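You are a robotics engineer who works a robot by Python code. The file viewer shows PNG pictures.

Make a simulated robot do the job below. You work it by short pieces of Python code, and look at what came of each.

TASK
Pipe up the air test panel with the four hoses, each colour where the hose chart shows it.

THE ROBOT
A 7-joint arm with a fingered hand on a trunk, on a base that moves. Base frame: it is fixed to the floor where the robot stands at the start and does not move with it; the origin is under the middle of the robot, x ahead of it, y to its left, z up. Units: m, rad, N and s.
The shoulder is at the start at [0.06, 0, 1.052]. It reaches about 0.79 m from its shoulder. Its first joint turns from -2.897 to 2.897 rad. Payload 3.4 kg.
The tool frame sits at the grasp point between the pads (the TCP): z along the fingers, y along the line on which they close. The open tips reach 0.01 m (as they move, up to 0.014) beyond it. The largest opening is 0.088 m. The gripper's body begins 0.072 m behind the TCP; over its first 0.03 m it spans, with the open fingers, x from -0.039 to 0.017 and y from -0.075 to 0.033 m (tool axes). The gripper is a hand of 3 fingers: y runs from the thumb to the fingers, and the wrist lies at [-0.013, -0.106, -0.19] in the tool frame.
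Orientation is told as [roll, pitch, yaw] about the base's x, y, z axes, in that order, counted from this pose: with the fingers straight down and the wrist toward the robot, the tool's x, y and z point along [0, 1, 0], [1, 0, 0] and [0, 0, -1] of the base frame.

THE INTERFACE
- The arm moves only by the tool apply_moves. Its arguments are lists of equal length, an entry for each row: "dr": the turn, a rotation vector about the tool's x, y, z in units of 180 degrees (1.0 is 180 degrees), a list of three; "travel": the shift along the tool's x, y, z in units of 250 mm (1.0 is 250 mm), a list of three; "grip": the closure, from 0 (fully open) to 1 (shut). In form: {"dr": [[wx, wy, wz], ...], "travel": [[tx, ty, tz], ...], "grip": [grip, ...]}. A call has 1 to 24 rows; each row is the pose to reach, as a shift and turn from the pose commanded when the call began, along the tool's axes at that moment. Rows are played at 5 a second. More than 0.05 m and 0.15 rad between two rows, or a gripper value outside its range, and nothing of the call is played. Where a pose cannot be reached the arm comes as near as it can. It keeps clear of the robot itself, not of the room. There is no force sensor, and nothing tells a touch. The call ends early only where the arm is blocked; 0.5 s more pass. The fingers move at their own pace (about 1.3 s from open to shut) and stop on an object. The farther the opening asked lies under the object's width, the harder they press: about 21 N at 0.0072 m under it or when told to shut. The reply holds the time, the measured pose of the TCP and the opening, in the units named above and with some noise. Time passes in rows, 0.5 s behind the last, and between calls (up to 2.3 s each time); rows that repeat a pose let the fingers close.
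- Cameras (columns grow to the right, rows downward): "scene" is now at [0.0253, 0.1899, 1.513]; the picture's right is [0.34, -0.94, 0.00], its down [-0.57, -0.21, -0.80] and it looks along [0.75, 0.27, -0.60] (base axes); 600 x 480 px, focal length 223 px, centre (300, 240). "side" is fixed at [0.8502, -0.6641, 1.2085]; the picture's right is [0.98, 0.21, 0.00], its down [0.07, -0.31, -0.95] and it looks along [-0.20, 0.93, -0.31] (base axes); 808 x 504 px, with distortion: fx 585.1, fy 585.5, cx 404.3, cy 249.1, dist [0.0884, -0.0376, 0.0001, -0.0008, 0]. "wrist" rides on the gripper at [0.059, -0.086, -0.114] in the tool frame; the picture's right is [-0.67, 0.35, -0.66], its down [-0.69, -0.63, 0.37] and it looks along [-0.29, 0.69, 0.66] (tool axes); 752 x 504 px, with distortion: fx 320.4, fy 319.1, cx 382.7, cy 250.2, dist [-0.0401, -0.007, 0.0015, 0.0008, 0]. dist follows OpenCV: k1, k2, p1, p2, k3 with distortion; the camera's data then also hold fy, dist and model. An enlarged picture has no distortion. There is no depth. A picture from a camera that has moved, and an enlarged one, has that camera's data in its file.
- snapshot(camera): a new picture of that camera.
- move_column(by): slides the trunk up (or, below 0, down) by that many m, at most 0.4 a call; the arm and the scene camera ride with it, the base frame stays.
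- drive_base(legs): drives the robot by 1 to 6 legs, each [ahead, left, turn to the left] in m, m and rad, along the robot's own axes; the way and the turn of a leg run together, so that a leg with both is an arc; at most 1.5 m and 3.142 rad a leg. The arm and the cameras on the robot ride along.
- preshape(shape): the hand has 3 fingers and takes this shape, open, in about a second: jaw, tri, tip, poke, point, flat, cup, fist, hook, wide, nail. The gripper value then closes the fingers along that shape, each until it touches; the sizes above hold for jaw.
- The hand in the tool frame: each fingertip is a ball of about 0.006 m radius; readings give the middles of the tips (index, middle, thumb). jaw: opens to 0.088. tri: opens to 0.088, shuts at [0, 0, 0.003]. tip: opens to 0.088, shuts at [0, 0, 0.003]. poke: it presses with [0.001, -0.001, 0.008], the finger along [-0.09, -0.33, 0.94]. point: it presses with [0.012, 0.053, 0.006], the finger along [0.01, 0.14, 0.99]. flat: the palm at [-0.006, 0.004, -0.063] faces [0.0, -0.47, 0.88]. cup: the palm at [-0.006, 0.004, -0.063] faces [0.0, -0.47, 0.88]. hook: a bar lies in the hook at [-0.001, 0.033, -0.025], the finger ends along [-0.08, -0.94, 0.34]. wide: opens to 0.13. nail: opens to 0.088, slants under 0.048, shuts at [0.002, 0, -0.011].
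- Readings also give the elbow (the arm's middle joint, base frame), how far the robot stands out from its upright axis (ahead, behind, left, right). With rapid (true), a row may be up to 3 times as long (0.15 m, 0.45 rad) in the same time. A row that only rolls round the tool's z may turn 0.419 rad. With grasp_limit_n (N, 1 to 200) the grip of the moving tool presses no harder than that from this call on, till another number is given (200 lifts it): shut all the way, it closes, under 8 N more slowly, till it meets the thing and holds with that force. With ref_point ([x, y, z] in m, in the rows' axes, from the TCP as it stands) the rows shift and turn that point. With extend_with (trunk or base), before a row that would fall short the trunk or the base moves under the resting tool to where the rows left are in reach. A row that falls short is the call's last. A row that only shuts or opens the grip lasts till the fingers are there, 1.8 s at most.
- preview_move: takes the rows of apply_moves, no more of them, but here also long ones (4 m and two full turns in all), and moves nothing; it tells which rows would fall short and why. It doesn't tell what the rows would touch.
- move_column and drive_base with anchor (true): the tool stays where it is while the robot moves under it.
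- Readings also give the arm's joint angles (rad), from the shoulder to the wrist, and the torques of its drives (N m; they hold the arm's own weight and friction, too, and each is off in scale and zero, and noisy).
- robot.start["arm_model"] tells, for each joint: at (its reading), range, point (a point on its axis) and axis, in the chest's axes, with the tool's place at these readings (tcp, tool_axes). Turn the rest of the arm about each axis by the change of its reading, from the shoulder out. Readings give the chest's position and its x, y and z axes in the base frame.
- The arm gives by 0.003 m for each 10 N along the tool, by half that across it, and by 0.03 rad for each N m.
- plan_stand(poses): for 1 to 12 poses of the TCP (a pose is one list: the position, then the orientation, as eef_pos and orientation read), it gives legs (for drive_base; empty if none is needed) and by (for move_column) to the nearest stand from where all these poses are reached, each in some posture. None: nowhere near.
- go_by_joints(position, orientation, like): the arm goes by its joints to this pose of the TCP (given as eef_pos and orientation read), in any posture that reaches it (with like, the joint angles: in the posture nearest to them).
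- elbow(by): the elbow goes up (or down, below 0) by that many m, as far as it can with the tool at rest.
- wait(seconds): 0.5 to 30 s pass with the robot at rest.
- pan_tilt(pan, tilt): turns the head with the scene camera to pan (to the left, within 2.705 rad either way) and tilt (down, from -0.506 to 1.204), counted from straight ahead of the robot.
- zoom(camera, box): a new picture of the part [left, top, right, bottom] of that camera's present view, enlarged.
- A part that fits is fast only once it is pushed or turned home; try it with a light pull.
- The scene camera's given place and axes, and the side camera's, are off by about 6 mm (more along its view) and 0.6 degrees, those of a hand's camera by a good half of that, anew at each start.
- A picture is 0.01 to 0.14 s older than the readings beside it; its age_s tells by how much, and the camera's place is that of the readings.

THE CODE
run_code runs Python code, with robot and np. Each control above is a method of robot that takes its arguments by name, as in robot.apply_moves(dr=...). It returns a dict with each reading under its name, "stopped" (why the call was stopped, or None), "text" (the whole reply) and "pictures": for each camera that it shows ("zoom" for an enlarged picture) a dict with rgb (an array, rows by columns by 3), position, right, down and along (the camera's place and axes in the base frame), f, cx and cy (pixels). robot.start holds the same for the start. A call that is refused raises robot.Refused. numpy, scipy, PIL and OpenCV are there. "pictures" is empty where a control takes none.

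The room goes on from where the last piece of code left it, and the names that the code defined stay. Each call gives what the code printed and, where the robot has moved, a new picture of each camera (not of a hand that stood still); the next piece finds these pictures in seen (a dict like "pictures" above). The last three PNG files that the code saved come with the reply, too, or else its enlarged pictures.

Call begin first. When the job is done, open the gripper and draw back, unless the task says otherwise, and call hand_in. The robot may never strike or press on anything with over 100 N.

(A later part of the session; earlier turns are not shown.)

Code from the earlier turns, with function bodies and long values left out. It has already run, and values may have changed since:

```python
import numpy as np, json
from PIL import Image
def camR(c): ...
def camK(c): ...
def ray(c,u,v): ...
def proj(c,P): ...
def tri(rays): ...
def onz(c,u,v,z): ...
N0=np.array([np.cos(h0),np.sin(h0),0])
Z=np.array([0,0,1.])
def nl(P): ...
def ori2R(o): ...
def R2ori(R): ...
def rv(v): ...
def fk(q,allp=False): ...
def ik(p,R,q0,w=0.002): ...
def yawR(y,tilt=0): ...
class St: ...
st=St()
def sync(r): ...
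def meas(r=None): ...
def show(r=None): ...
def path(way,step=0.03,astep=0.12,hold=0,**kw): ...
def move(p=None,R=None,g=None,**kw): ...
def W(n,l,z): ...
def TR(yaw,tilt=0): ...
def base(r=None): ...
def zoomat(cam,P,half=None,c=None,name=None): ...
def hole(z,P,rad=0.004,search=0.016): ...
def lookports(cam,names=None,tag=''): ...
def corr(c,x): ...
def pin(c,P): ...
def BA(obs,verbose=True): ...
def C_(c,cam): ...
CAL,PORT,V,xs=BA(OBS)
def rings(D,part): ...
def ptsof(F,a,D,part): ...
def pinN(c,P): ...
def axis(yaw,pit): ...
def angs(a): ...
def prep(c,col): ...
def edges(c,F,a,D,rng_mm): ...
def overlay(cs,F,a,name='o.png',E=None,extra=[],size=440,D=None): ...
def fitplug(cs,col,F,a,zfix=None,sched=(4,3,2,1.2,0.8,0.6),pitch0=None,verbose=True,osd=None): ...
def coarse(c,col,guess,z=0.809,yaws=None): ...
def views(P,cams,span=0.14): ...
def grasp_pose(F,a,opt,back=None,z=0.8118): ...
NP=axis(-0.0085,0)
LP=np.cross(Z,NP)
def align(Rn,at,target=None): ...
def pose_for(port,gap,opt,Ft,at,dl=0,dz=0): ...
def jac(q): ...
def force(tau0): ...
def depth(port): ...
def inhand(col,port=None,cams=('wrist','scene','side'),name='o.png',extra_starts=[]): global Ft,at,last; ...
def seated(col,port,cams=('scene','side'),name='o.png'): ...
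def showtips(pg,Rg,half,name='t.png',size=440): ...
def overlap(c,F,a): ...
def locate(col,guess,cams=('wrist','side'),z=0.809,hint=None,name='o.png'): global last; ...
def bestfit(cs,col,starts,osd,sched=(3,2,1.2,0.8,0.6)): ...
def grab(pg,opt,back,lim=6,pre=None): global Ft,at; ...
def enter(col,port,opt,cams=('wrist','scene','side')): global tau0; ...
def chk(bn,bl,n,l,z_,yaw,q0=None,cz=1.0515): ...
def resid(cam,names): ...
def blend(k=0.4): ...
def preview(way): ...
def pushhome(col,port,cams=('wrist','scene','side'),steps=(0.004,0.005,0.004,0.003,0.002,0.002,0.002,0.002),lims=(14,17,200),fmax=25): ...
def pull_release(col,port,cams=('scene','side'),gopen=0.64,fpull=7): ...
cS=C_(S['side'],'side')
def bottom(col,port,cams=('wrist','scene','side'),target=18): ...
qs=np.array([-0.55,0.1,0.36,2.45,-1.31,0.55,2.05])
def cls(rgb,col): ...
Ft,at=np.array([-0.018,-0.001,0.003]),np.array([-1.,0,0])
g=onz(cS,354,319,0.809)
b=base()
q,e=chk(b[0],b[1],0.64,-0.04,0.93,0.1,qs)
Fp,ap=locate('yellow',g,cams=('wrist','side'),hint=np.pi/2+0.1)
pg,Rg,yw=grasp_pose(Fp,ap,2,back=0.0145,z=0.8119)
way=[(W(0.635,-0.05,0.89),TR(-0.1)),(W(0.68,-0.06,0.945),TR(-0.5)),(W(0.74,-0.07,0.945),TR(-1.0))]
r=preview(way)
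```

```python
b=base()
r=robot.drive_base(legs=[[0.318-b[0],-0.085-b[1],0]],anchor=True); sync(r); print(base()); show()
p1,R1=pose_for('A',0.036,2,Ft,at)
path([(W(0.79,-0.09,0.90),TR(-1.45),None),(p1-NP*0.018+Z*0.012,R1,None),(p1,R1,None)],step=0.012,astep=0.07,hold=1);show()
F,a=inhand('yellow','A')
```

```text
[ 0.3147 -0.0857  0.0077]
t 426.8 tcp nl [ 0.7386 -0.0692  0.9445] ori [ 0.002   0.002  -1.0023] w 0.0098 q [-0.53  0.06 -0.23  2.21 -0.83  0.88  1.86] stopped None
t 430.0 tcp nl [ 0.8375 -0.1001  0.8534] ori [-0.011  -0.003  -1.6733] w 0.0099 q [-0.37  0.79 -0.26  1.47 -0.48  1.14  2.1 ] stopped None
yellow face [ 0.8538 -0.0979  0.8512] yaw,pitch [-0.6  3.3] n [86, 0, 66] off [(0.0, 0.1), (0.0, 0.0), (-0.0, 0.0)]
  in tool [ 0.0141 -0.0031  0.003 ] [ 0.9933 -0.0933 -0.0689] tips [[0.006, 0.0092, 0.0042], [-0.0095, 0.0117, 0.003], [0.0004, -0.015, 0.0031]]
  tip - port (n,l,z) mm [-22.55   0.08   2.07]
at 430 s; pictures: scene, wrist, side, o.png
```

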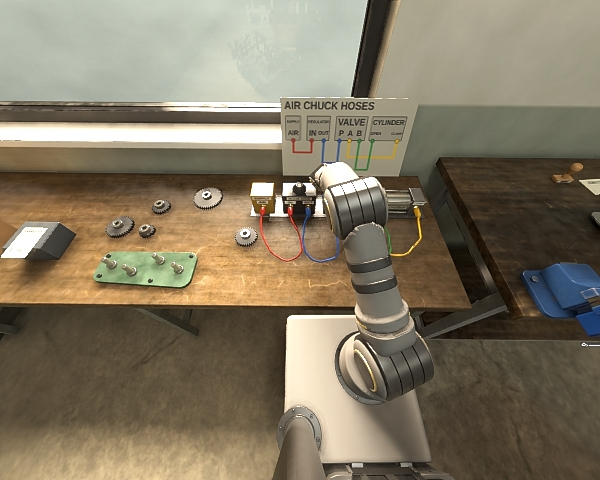

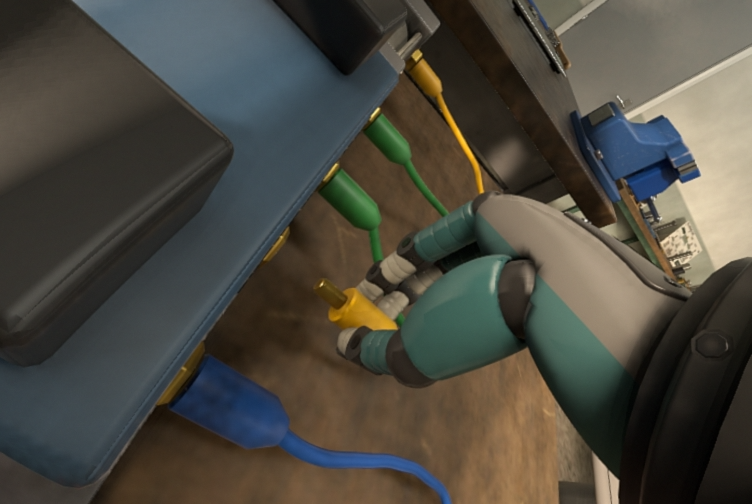

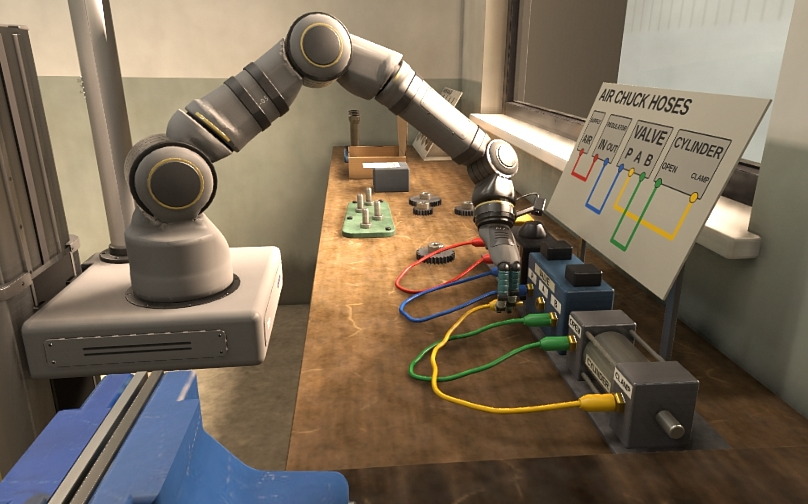

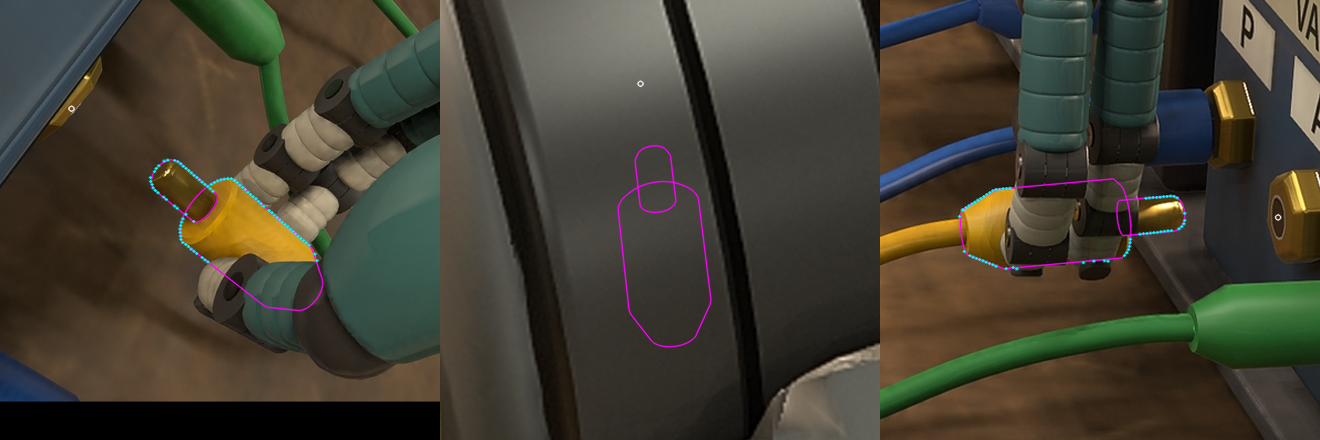

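```python
r=robot.drive_base(legs=[[0.005,0.10,0]],anchor=True); sync(r); print(base()); show();print('elbow',nl(np.array(st.r['elbow'])))
F,a=inhand('yellow','A')
p1,R1=pose_for('A',0.0185,2,Ft,at)
r=preview([(p1,R1),(p1+NP*0.033,R1)])
```

```text
[0.323  0.0163 0.0057]
t 432.7 tcp nl [ 0.8383 -0.1004  0.8539] ori [-0.011  -0.003  -1.6713] w 0.0104 q [-0.21  0.77 -0.33  1.54 -0.51  0.99  1.96] stopped None
elbow [0.5811 0.0519 1.2156]
yellow face [ 0.8535 -0.0979  0.8516] yaw,pitch [-1.1  3.4] n [88, 0, 70] off [(-0.0, 0.1), (0.0, 0.0), (-0.0, -0.0)]
  in tool [ 0.0149 -0.004   0.0021] [ 0.9943 -0.0809 -0.0699] tips [[0.0045, 0.0105, 0.0032], [-0.0095, 0.0117, 0.003], [-0.0002, -0.0138, 0.0027]]
  tip - port (n,l,z) mm [-22.85   0.     2.47]
every row is in reach
fingertips at the last pose, as now bent (base frame): [[0.884, 0.168, 0.849], [0.871, 0.163, 0.85], [0.874, 0.19, 0.85]]
at 433 s; pictures: scene, wrist, side, o.png
```

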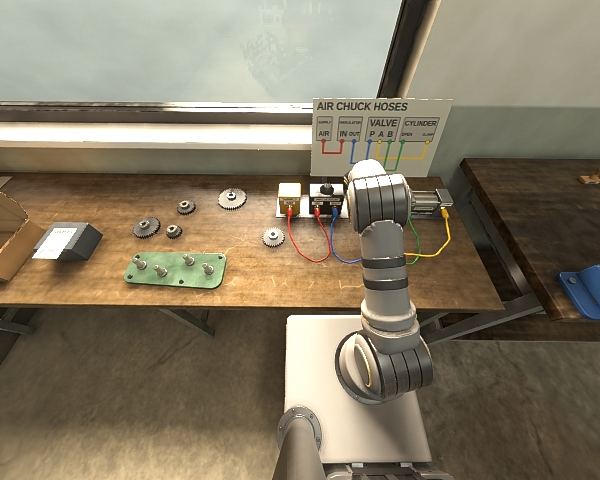

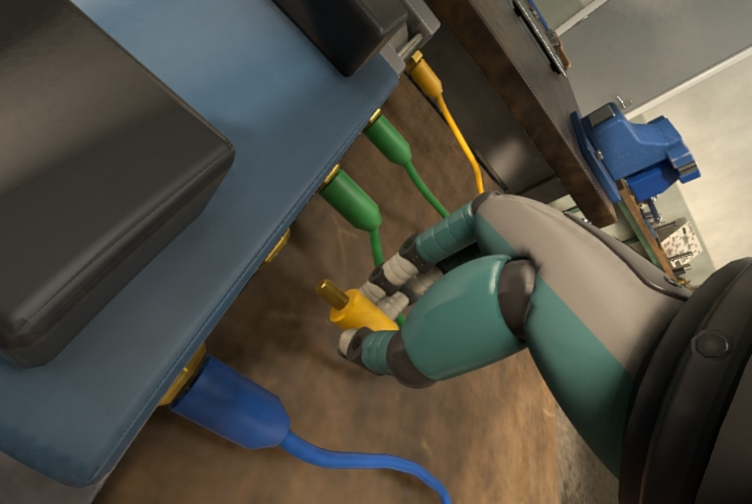

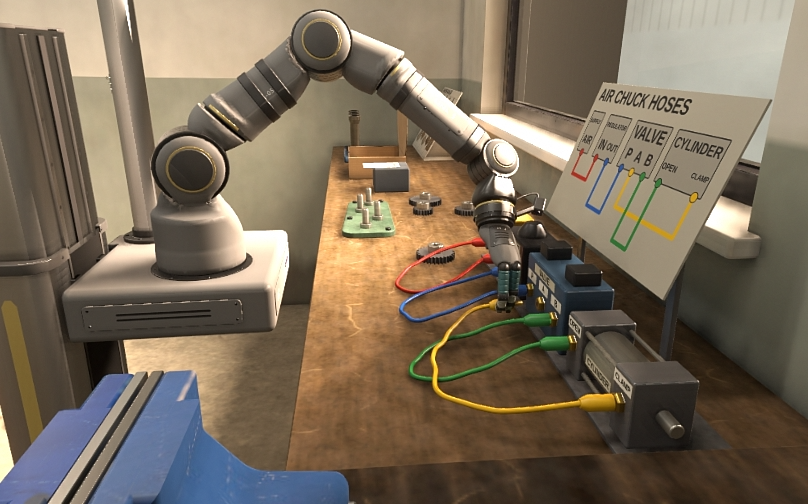

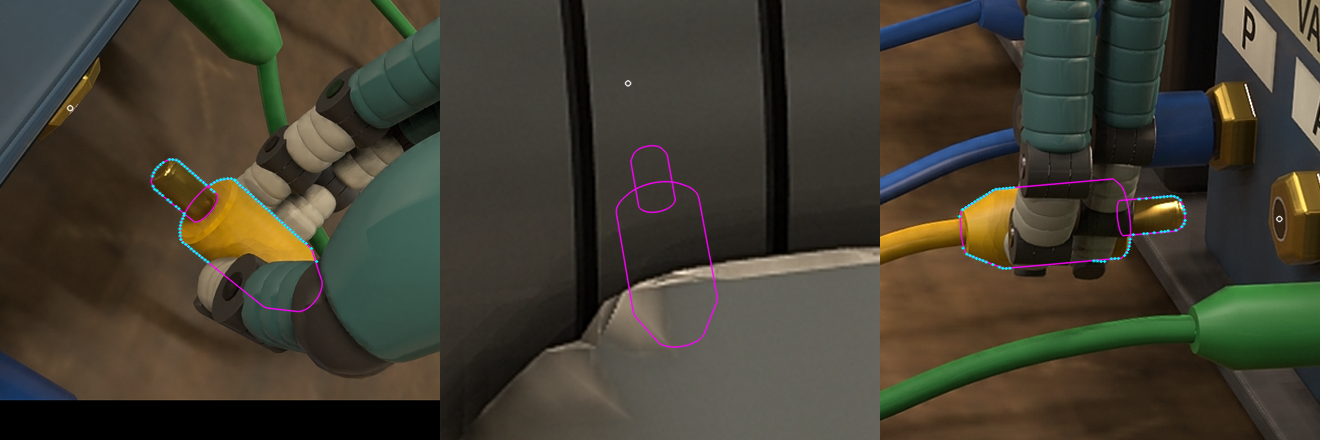

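```python
p1,R1=pose_for('A',0.03,2,Ft,at)
move(p1,R1,step=0.004,astep=0.04,hold=1)
F,a=inhand('yellow','A',cams=('wrist','side'),name='c.png')
p1,R1=pose_for('A',0.0185,2,Ft,at)
move(p1,R1,step=0.004,astep=0.04,hold=1)
F,a=inhand('yellow','A',cams=('wrist','side'),name='a.png')
```

```text
yellow face [ 0.8602 -0.098   0.8497] yaw,pitch [-0.3  0.2] n [80, 71] off [(0.0, 0.7), (0.1, -0.1)]
  in tool [ 0.0147 -0.0041  0.0024] [ 0.9938 -0.084  -0.0735] tips [[0.0045, 0.0105, 0.0032], [-0.0095, 0.0117, 0.003], [-0.0002, -0.0138, 0.0027]]
  tip - port (n,l,z) mm [-16.14   0.16  -0.22]
yellow face [ 0.872  -0.0984  0.8502] yaw,pitch [ 0.5 -0.1] n [44, 59] off [(-0.4, -0.2), (-0.0, -0.0)]
  in tool [ 0.0149 -0.0039  0.0022] [ 0.9924 -0.101  -0.0709] tips [[0.0047, 0.0102, 0.0043], [-0.0095, 0.0117, 0.003], [-0.0002, -0.0138, 0.0027]]
  tip - port (n,l,z) mm [-4.32  0.01  0.19]
at 435 s; pictures: scene, wrist, side, c.png, a.png
```

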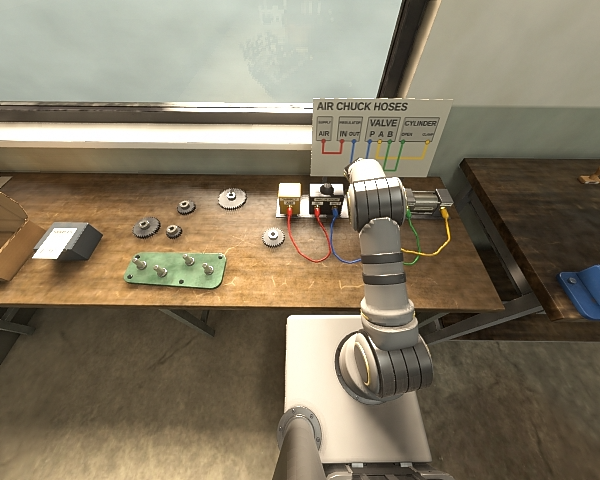

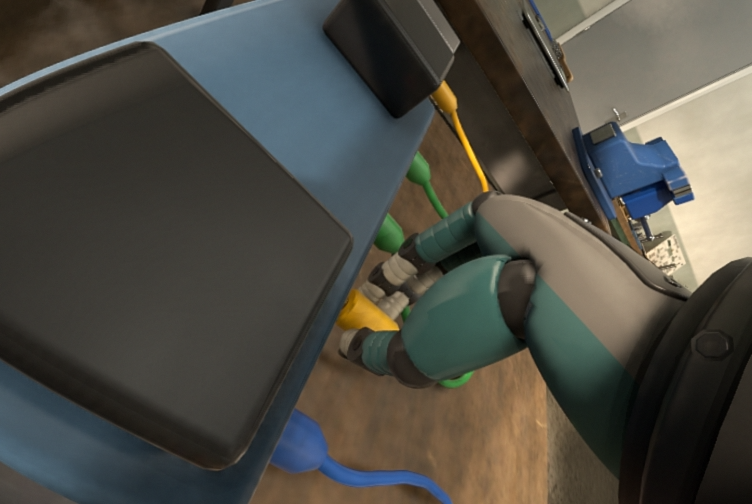

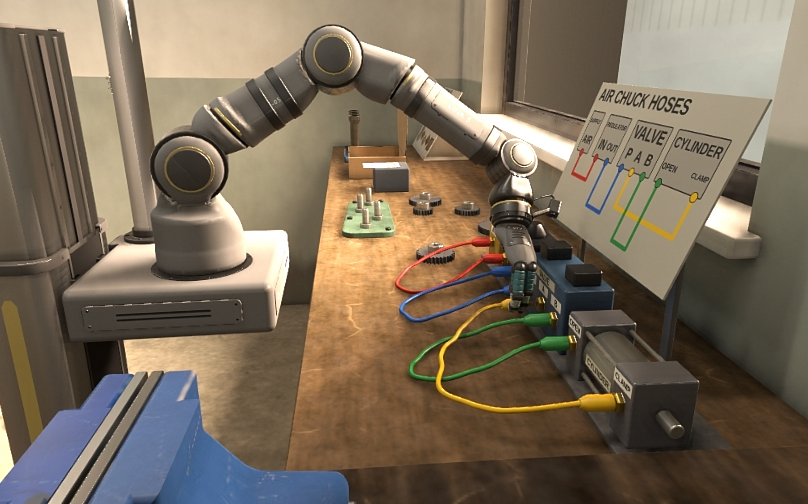

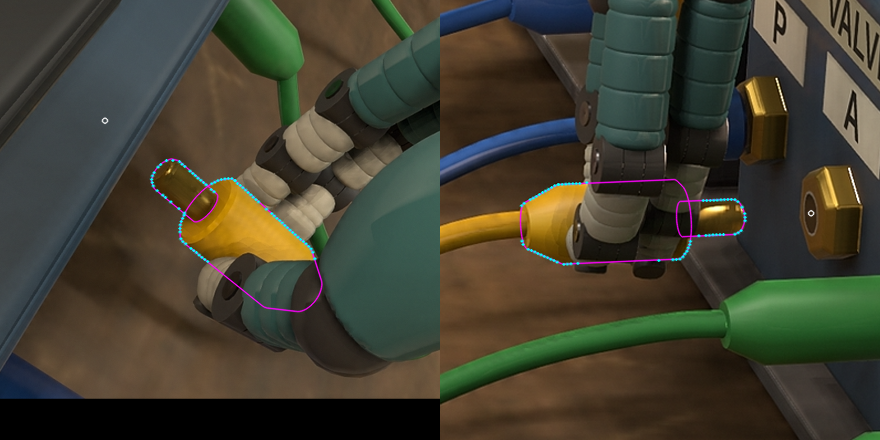

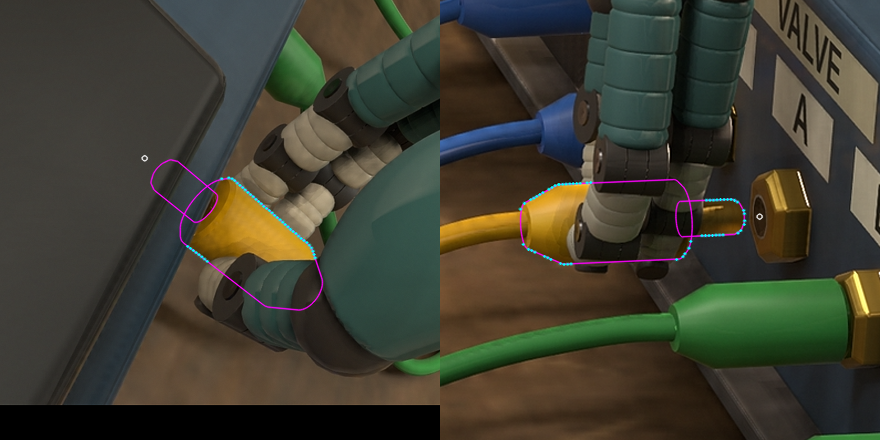

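```python
def sidedepth(col,port,d0,name='o.png'):
    cs=views(PORT[port]-NP*0.015,('side',))
    F,a,E,cs2=bestfit(cs,col,[(PORT[port]+NP*(d0-0.014+d),NP) for d in (0,-0.003,0.003)],[0.05])
    o=cs[0]['position'];Bk=F-a*0.034;r=Bk-o;Bk=o+r*((PORT[port]-o)@LP)/(r@LP)
    d=(Bk-PORT[port])@NP+0.034+0.014;overlay(cs2,F,a,name,E,extra=[PORT[port]])
    print('  depth mm',round(d*1e3,2),'rear dz',round((Bk[2]-PORT[port][2])*1e3,2));return d
tau0=np.array(st.r['joint torques'])
move(st.p+NP*0.0075,step=0.003,hold=1);print('force',force(tau0));d=sidedepth('yellow','A',0.003,'a.png')
assert d>0.0015
move(g=1.0,grasp_limit_n=14)
move(st.p+NP*0.004,step=0.002,hold=1);print('force',force(tau0));d=sidedepth('yellow','A',d+0.002,'b.png')
move(st.p+NP*0.005,step=0.002,hold=1);print('force',force(tau0));d=sidedepth('yellow','A',d+0.003,'c.png')
print(st.r['fingertips'])
```

```text
force [0.7 0.2 0.5]
yellow face [ 0.8784 -0.1014  0.8514] yaw,pitch [-2.7  0.7] n [53] off [(-0.0, 0.0)]
  depth mm 2.7 rear dz 0.17
force [5.7 2.2 1.5]
yellow face [ 0.8809 -0.1022  0.8513] yaw,pitch [-0.4 -0.5] n [36] off [(-0.0, 0.0)]
  depth mm 5.77 rear dz -0.17
force [7.2 1.6 1.5]
yellow face [ 0.8834 -0.0956  0.8486] yaw,pitch [11.1 -5.4] n [42] off [(0.0, 0.0)]
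  depth mm 9.12 rear dz 0.04
[[0.0063, 0.0084, 0.0042], [-0.0095, 0.0117, 0.003], [-0.0012, -0.0135, 0.0025]]
at 439 s; pictures: scene, wrist, side, a.png, b.png, c.png
```

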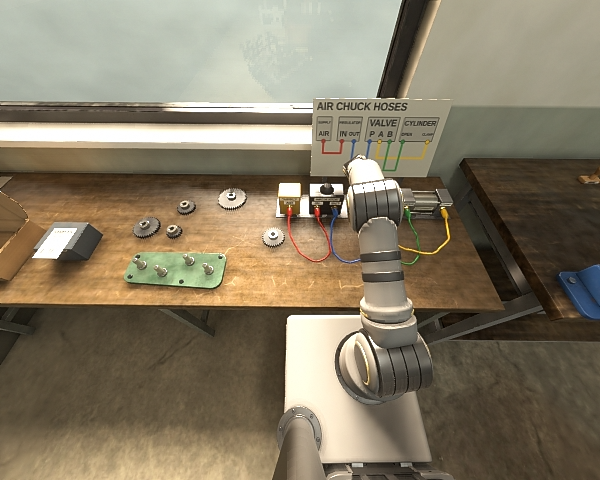

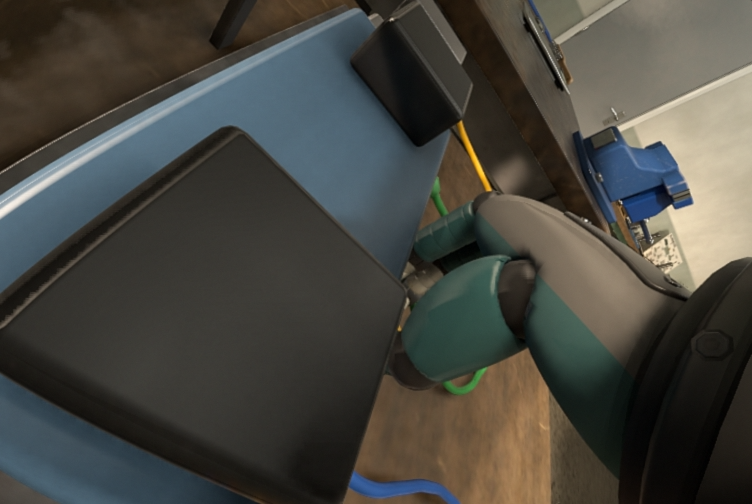

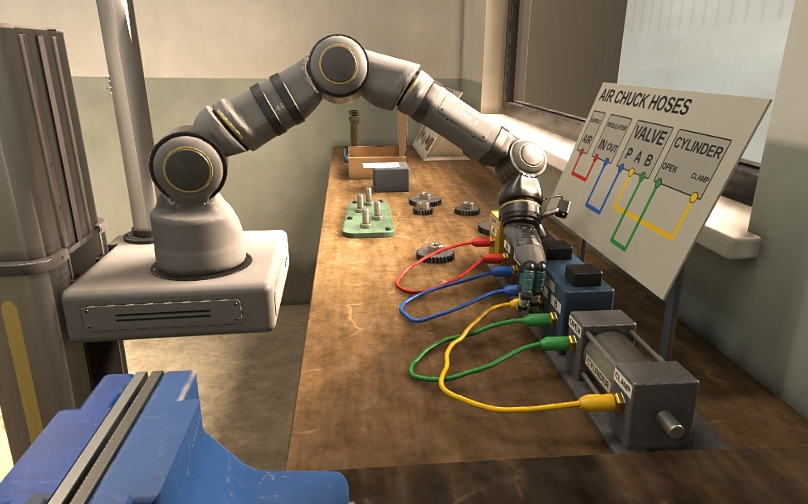

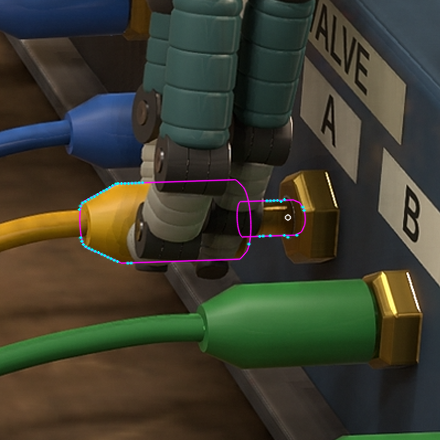

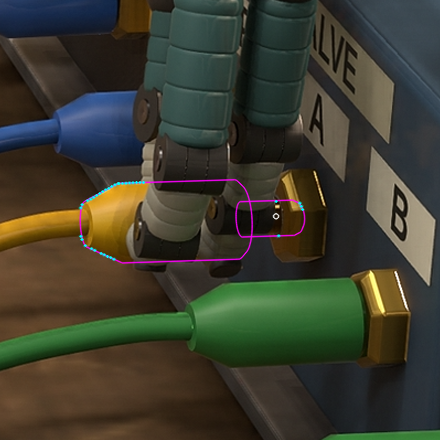

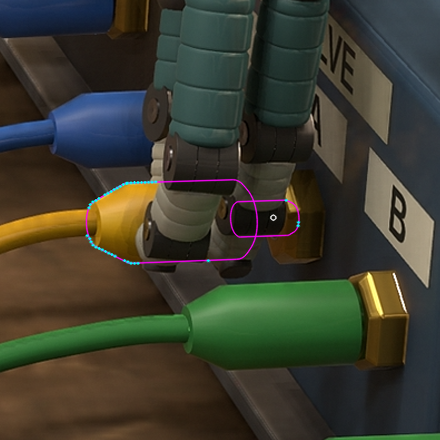

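```python
move(st.p+NP*0.002,step=0.002,hold=1);print('force',force(tau0))
move(st.p-NP*0.004,step=0.002,hold=1);print('force',force(tau0))
r=move(g=0.67,hold=1);print(r['fingertips'])
d=sidedepth('yellow','A',0.009,'a.png')
Ft,at=np.array([0.018,-0.001,0.0022]),np.array([1.,0,0])
p1,R1=pose_for('A',0.014-d,2,Ft,at)
move(p1,R1,step=0.003,astep=0.03,hold=1);show()
F,a=inhand('yellow','A',cams=('wrist','side'),name='b.png')
```

```text
force [9.1 1.1 2. ]
force [2.1 0.9 2.3]
[[0.0042, 0.021, 0.0031], [-0.0098, 0.0191, 0.0036], [0.0002, -0.021, 0.0031]]
yellow face [ 0.8844 -0.0987  0.85  ] yaw,pitch [ 4.1 -3. ] n [43] off [(-0.0, -0.0)]
  depth mm 9.13 rear dz 0.48
t 443.2 tcp nl [ 0.8667 -0.0989  0.8517] ori [-0.002   0.003  -1.5773] w 0.0281 q [-0.19  0.83 -0.31  1.44 -0.51  0.97  1.87] stopped None
yellow face [ 0.8849 -0.0986  0.8515] yaw,pitch [0.6 1.7] n [42, 36] off [(-0.1, -0.1), (-0.0, -0.0)]
  in tool [ 0.0175 -0.0007  0.0006] [ 0.9994 -0.0189 -0.0292] tips [[0.0042, 0.021, 0.0031], [-0.0098, 0.0191, 0.0036], [0.0002, -0.021, 0.0031]]
  tip - port (n,l,z) mm [8.58 0.   1.99]
at 443 s; pictures: scene, wrist, side, a.png, b.png
```

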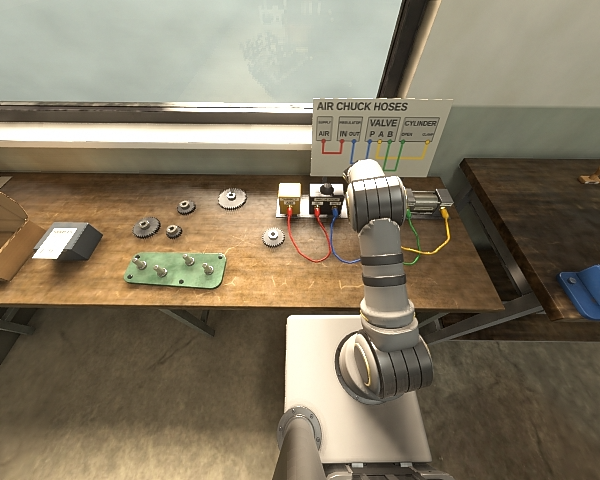

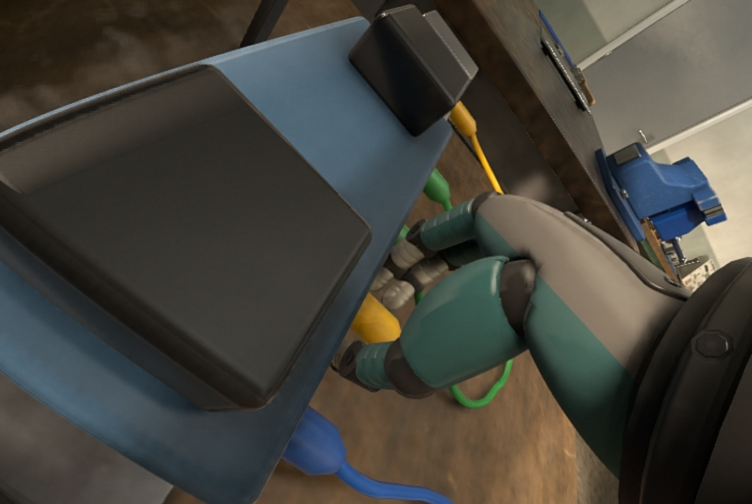

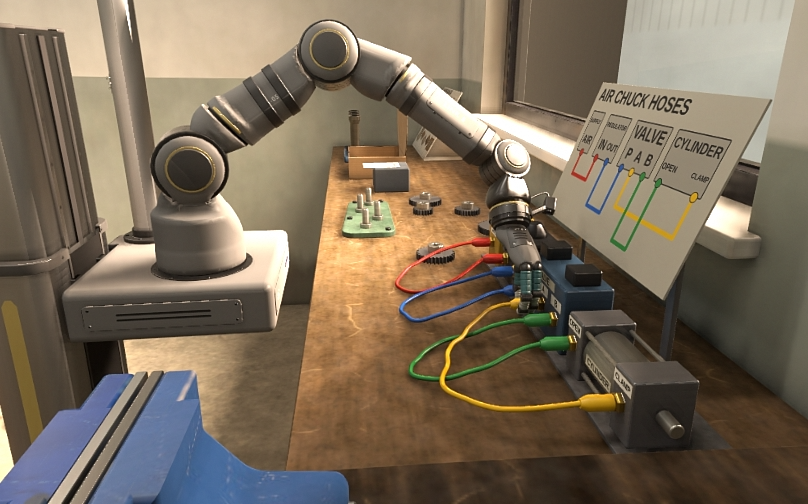

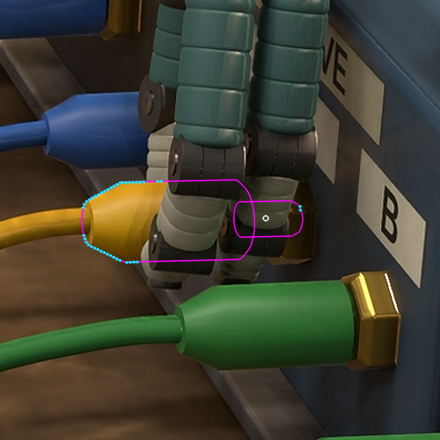

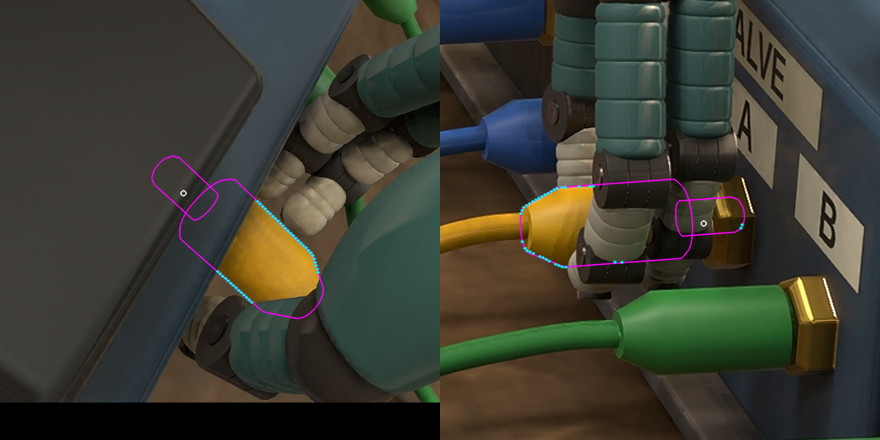

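```python
move(st.p+NP*0.0005,hold=1);tau0=np.array(st.r['joint torques'])
r=move(g=1.0,hold=2,grasp_limit_n=6)
r=move(g=1.0,hold=1,grasp_limit_n=200);fo=force(tau0);print(r['gripper_width'],fo)
for i,s in enumerate((0.005,0.003,0.002,0.002,0.002,0.0015)):
    dz=-np.clip(np.sign(fo[2])*max(0,abs(fo[2])-1.5)*0.0004,-0.0015,0.0015);dl=-np.clip(np.sign(fo[1])*max(0,abs(fo[1])-1.5)*0.0002,-0.0007,0.0007)
    move(st.p+NP*s+Z*dz+LP*dl,step=0.002,hold=1);fo=force(tau0);print('force',fo,st.r['fingertips'])
    d=sidedepth('yellow','A',d+0.001,'abc'[min(i//2,2)]+'.png')
    if d>0.0133 or np.linalg.norm(fo)>24: break
show()
```

```text
0.0101 [3.8 0.8 0.9]
force [1.7 0.5 2.8] [[0.0003, 0.0102, 0.0034], [-0.0092, 0.0113, 0.0034], [-0.0025, -0.0129, 0.0018]]
yellow face [ 0.8833 -0.1028  0.8521] yaw,pitch [ 2.9 -4.4] n [48] off [(-0.0, -0.0)]
  depth mm 9.11 rear dz 1.79
force [ 9.1 -2.4  0. ] [[0.0028, 0.0114, 0.0024], [-0.0092, 0.0113, 0.0034], [-0.0025, -0.0129, 0.0018]]
yellow face [ 0.8836 -0.1017  0.8511] yaw,pitch [ 3.9 -3.8] n [44] off [(-0.0, -0.0)]
  depth mm 9.29 rear dz 0.74
force [13.1 -1.5  1.2] [[0.0028, 0.0114, 0.0024], [-0.0092, 0.0113, 0.0034], [-0.0025, -0.0129, 0.0018]]
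yellow face [ 0.8844 -0.0993  0.8504] yaw,pitch [ 5.6 -3.9] n [45] off [(-0.0, -0.0)]
  depth mm 9.73 rear dz 0.78
force [11.7 -1.4  1.3] [[0.0028, 0.0114, 0.0024], [-0.0092, 0.0113, 0.0034], [-0.0025, -0.0129, 0.0018]]
yellow face [ 0.8884 -0.099   0.8503] yaw,pitch [ 3.7 -2.9] n [41] off [(0.0, -0.0)]
  depth mm 13.16 rear dz 0.68
force [13.5 -1.2  0.6] [[0.0028, 0.0114, 0.0024], [-0.0092, 0.0113, 0.0034], [-0.0025, -0.0129, 0.0018]]
yellow face [ 0.8891 -0.0995  0.8505] yaw,pitch [ 4.5 -2.5] n [43] off [(-0.0, -0.0)]
  depth mm 14.12 rear dz 0.22
t 450.6 tcp nl [ 0.8766 -0.098   0.8509] ori [ 0.     -0.002  -1.5803] w 0.0098 q [-0.18  0.87 -0.3   1.36 -0.5   0.99  1.86] stopped None
at 451 s; pictures: scene, wrist, side, a.png, b.png, c.png
```

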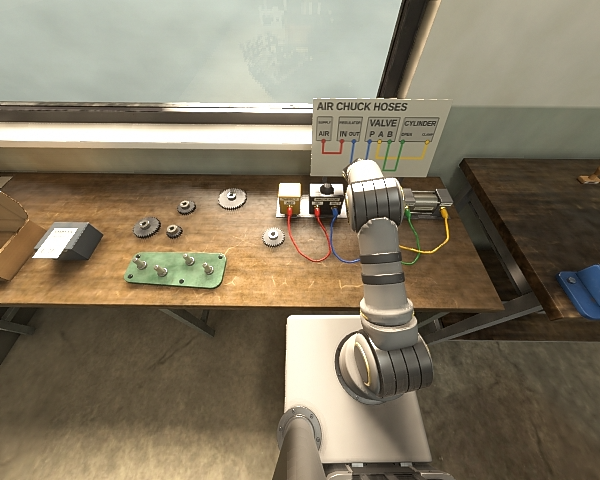

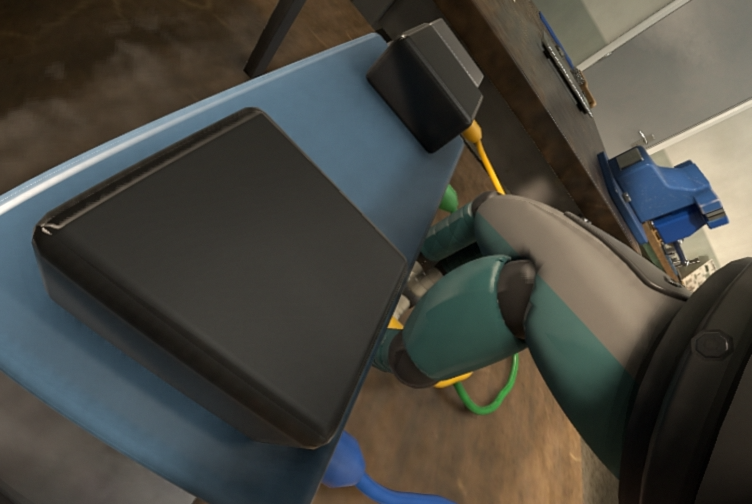

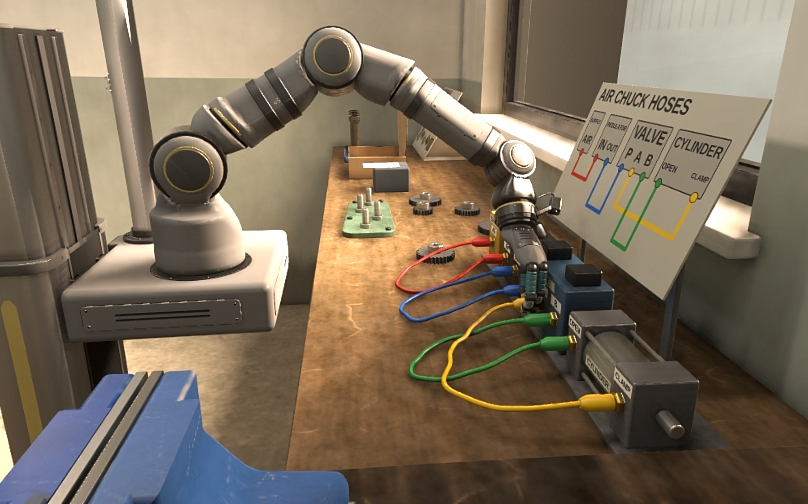

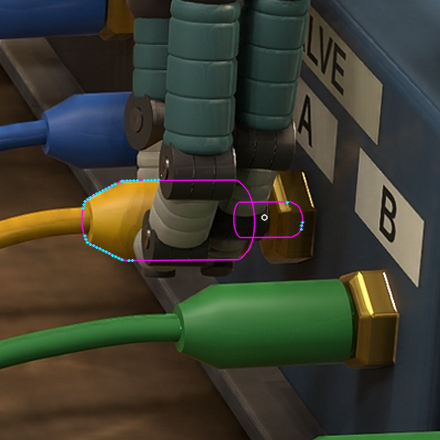

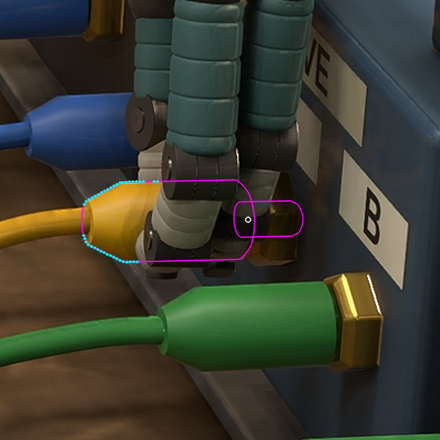

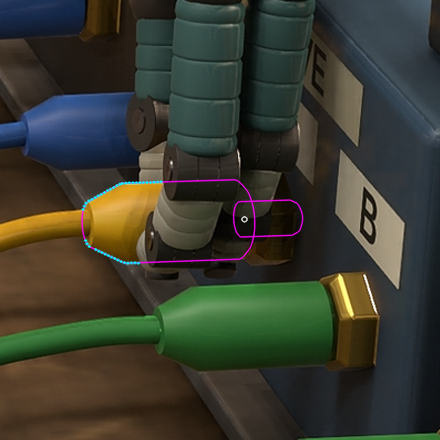

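```python
for i in range(2):
    move(st.p+NP*0.0018,step=0.002,hold=1);fo=force(tau0);print('force',fo);d=sidedepth('yellow','A',0.014,'a.png')
    if fo[0]>18: break
tot=0
for s in (0.008,0.003,0.002,0.002,0.002,0.002):
    move(st.p-NP*s,step=0.002,hold=1);tot+=s;fo=force(tau0);print('pull',round(tot,3),fo)
    if fo[0]<-7: break
d=sidedepth('yellow','A',0.014,'b.png')
move(st.p+NP*0.003,step=0.002)
r=move(g=0.67,hold=1)
move(st.p+Z*0.03-NP*0.008,step=0.01)
move(st.p+Z*0.06-NP*0.04,step=0.02)
move(W(0.74,-0.14,0.98),TR(-0.3),0.3);show()
seated('yellow','A',cams=('wrist','side'),name='c.png')
```

```text
force [17.  -1.4  0. ]
yellow face [ 0.8893 -0.0987  0.85  ] yaw,pitch [ 5.  -2.4] n [42] off [(0.0, 0.0)]
  depth mm 14.27 rear dz -0.05
force [14.7 -0.5  1. ]
yellow face [ 0.8896 -0.0986  0.85  ] yaw,pitch [ 5.7 -2.5] n [47] off [(-0.0, 0.0)]
  depth mm 14.68 rear dz -0.24
pull 0.008 [-0.7  1.6  2.1]
pull 0.011 [-7.3  1.8  1.2]
yellow face [ 0.8888 -0.1008  0.851 ] yaw,pitch [ 3.5 -2.6] n [45] off [(0.0, -0.0)]
  depth mm 14.08 rear dz 0.46
t 461.1 tcp nl [ 0.7401 -0.1389  0.9795] ori [ 0.001   0.002  -0.2993] w 0.0607 q [-0.14 -0.1  -0.63  2.24  0.16  0.35 -0.32] stopped None
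yellow face [ 0.8901 -0.0997  0.8507] yaw,pitch [-2.3  0.1] n [101, 88] off [(0.2, -0.5), (-0.1, 0.0)]
   A face - port mm [-0.18 -1.38  0.8 ]
at 461 s; pictures: scene, wrist, side, a.png, b.png, c.png
```

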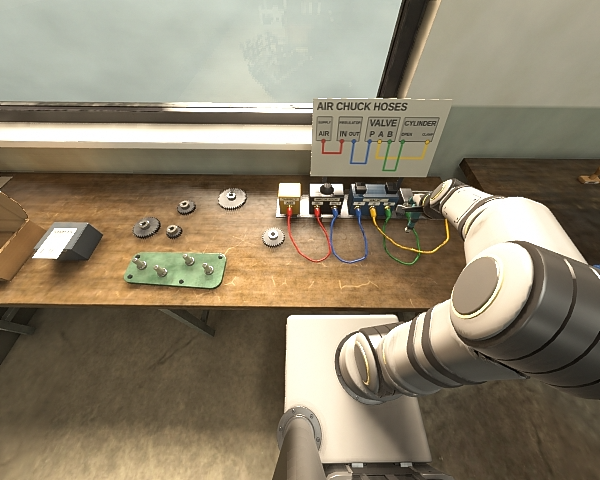

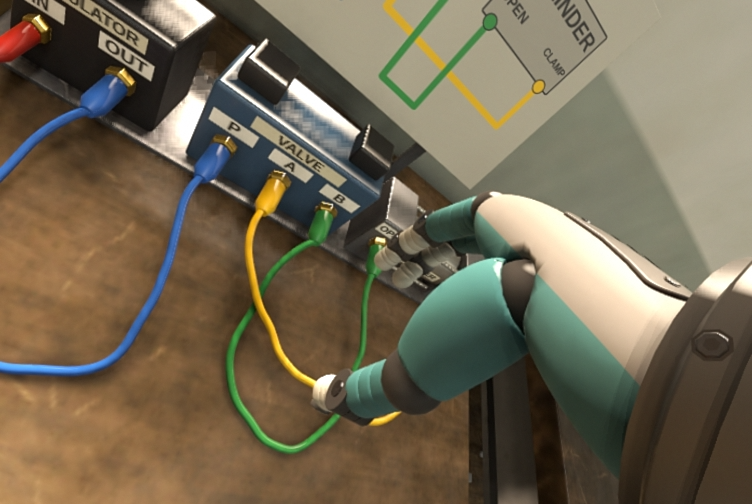

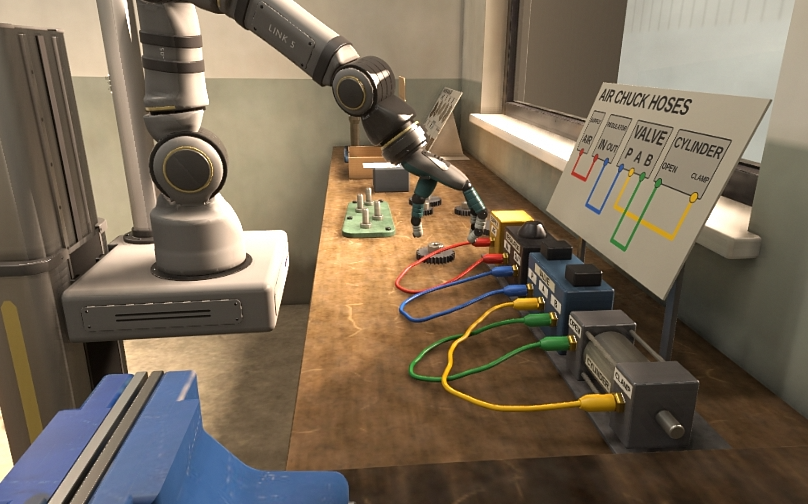

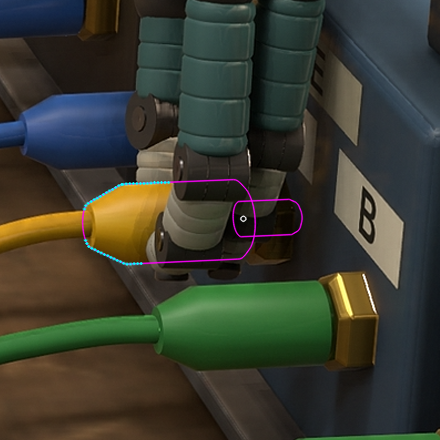

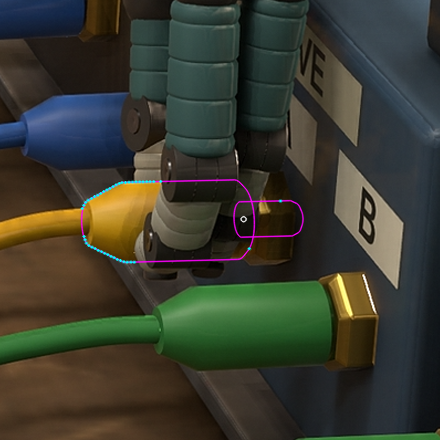

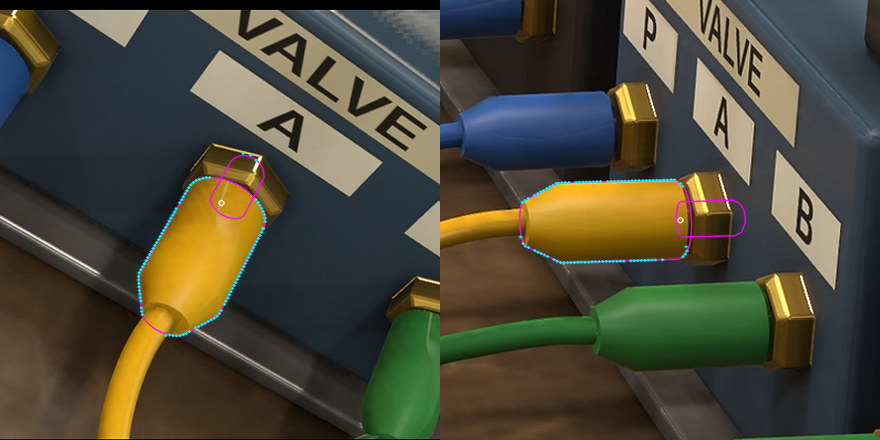

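```python
move(W(0.72,-0.28,1.02),TR(0.2));st.r=robot.wait(seconds=5);show();blend()
CH=dict(AIR='red',IN='red',OUT='blue',P='blue',A='yellow',B='green',OPEN='green',CLAMP='yellow')
def checkall():
    ims=[]
    for k,col in CH.items():
        seated(col,k,name='tmp.png');ims.append(np.array(Image.open('tmp.png').resize((660,330),Image.LANCZOS)))
    Image.fromarray(np.concatenate([np.concatenate(ims[i:i+2],1) for i in range(0,8,2)],0)).save('all.png')
checkall()
```

```text
t 467.7 tcp nl [ 0.7199 -0.2815  1.0166] ori [ 0.004  -0.002   0.1997] w 0.0607 q [ 0.25  0.41 -0.88  1.66  1.02  1.19 -1.64] stopped None
red face [0.893  0.2119 0.85  ] yaw,pitch [ 0.2 -0.3] n [57, 61] off [(0.1, -0.2), (-0.1, 0.0)]
   AIR face - port mm [-0.01 -0.12  0.09]
red face [0.8917 0.1101 0.8501] yaw,pitch [-0.7 -0.7] n [55, 99] off [(0.0, -0.0), (-0.0, 0.0)]
   IN face - port mm [-0.39  0.27  0.17]
blue face [0.8917 0.0437 0.85  ] yaw,pitch [1.5 0.3] n [65, 89] off [(-0.1, 0.0), (0.0, 0.0)]
   OUT face - port mm [ 0.16 -0.14  0.09]
blue face [ 0.8904 -0.043   0.8498] yaw,pitch [-0.8  0.8] n [65, 96] off [(-0.0, -0.0), (-0.0, -0.0)]
   P face - port mm [-0.45  0.24 -0.09]
yellow face [ 0.8904 -0.0981  0.8499] yaw,pitch [-2.2  0.1] n [72, 82] off [(-0.1, 0.1), (0.0, -0.0)]
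   A face - port mm [0.1  0.24 0.01]
green face [ 0.8901 -0.1533  0.8499] yaw,pitch [-1.5  0.9] n [63, 90] off [(-0.0, 0.1), (0.0, -0.0)]
   B face - port mm [ 0.28  0.2  -0.06]
green face [ 0.8895 -0.2255  0.85  ] yaw,pitch [-1.1  0.2] n [62, 96] off [(-0.1, -0.1), (-0.0, -0.0)]
   OPEN face - port mm [0.22 0.15 0.02]
yellow face [ 0.8879 -0.3605  0.8491] yaw,pitch [ 1.  -1.4] n [1, 102] off [(-0.2, -0.0), (-0.0, -0.0)]
   CLAMP face - port mm [-0.2   1.55 -0.87]
at 468 s; pictures: scene, wrist, side, tmp.png, all.png
```

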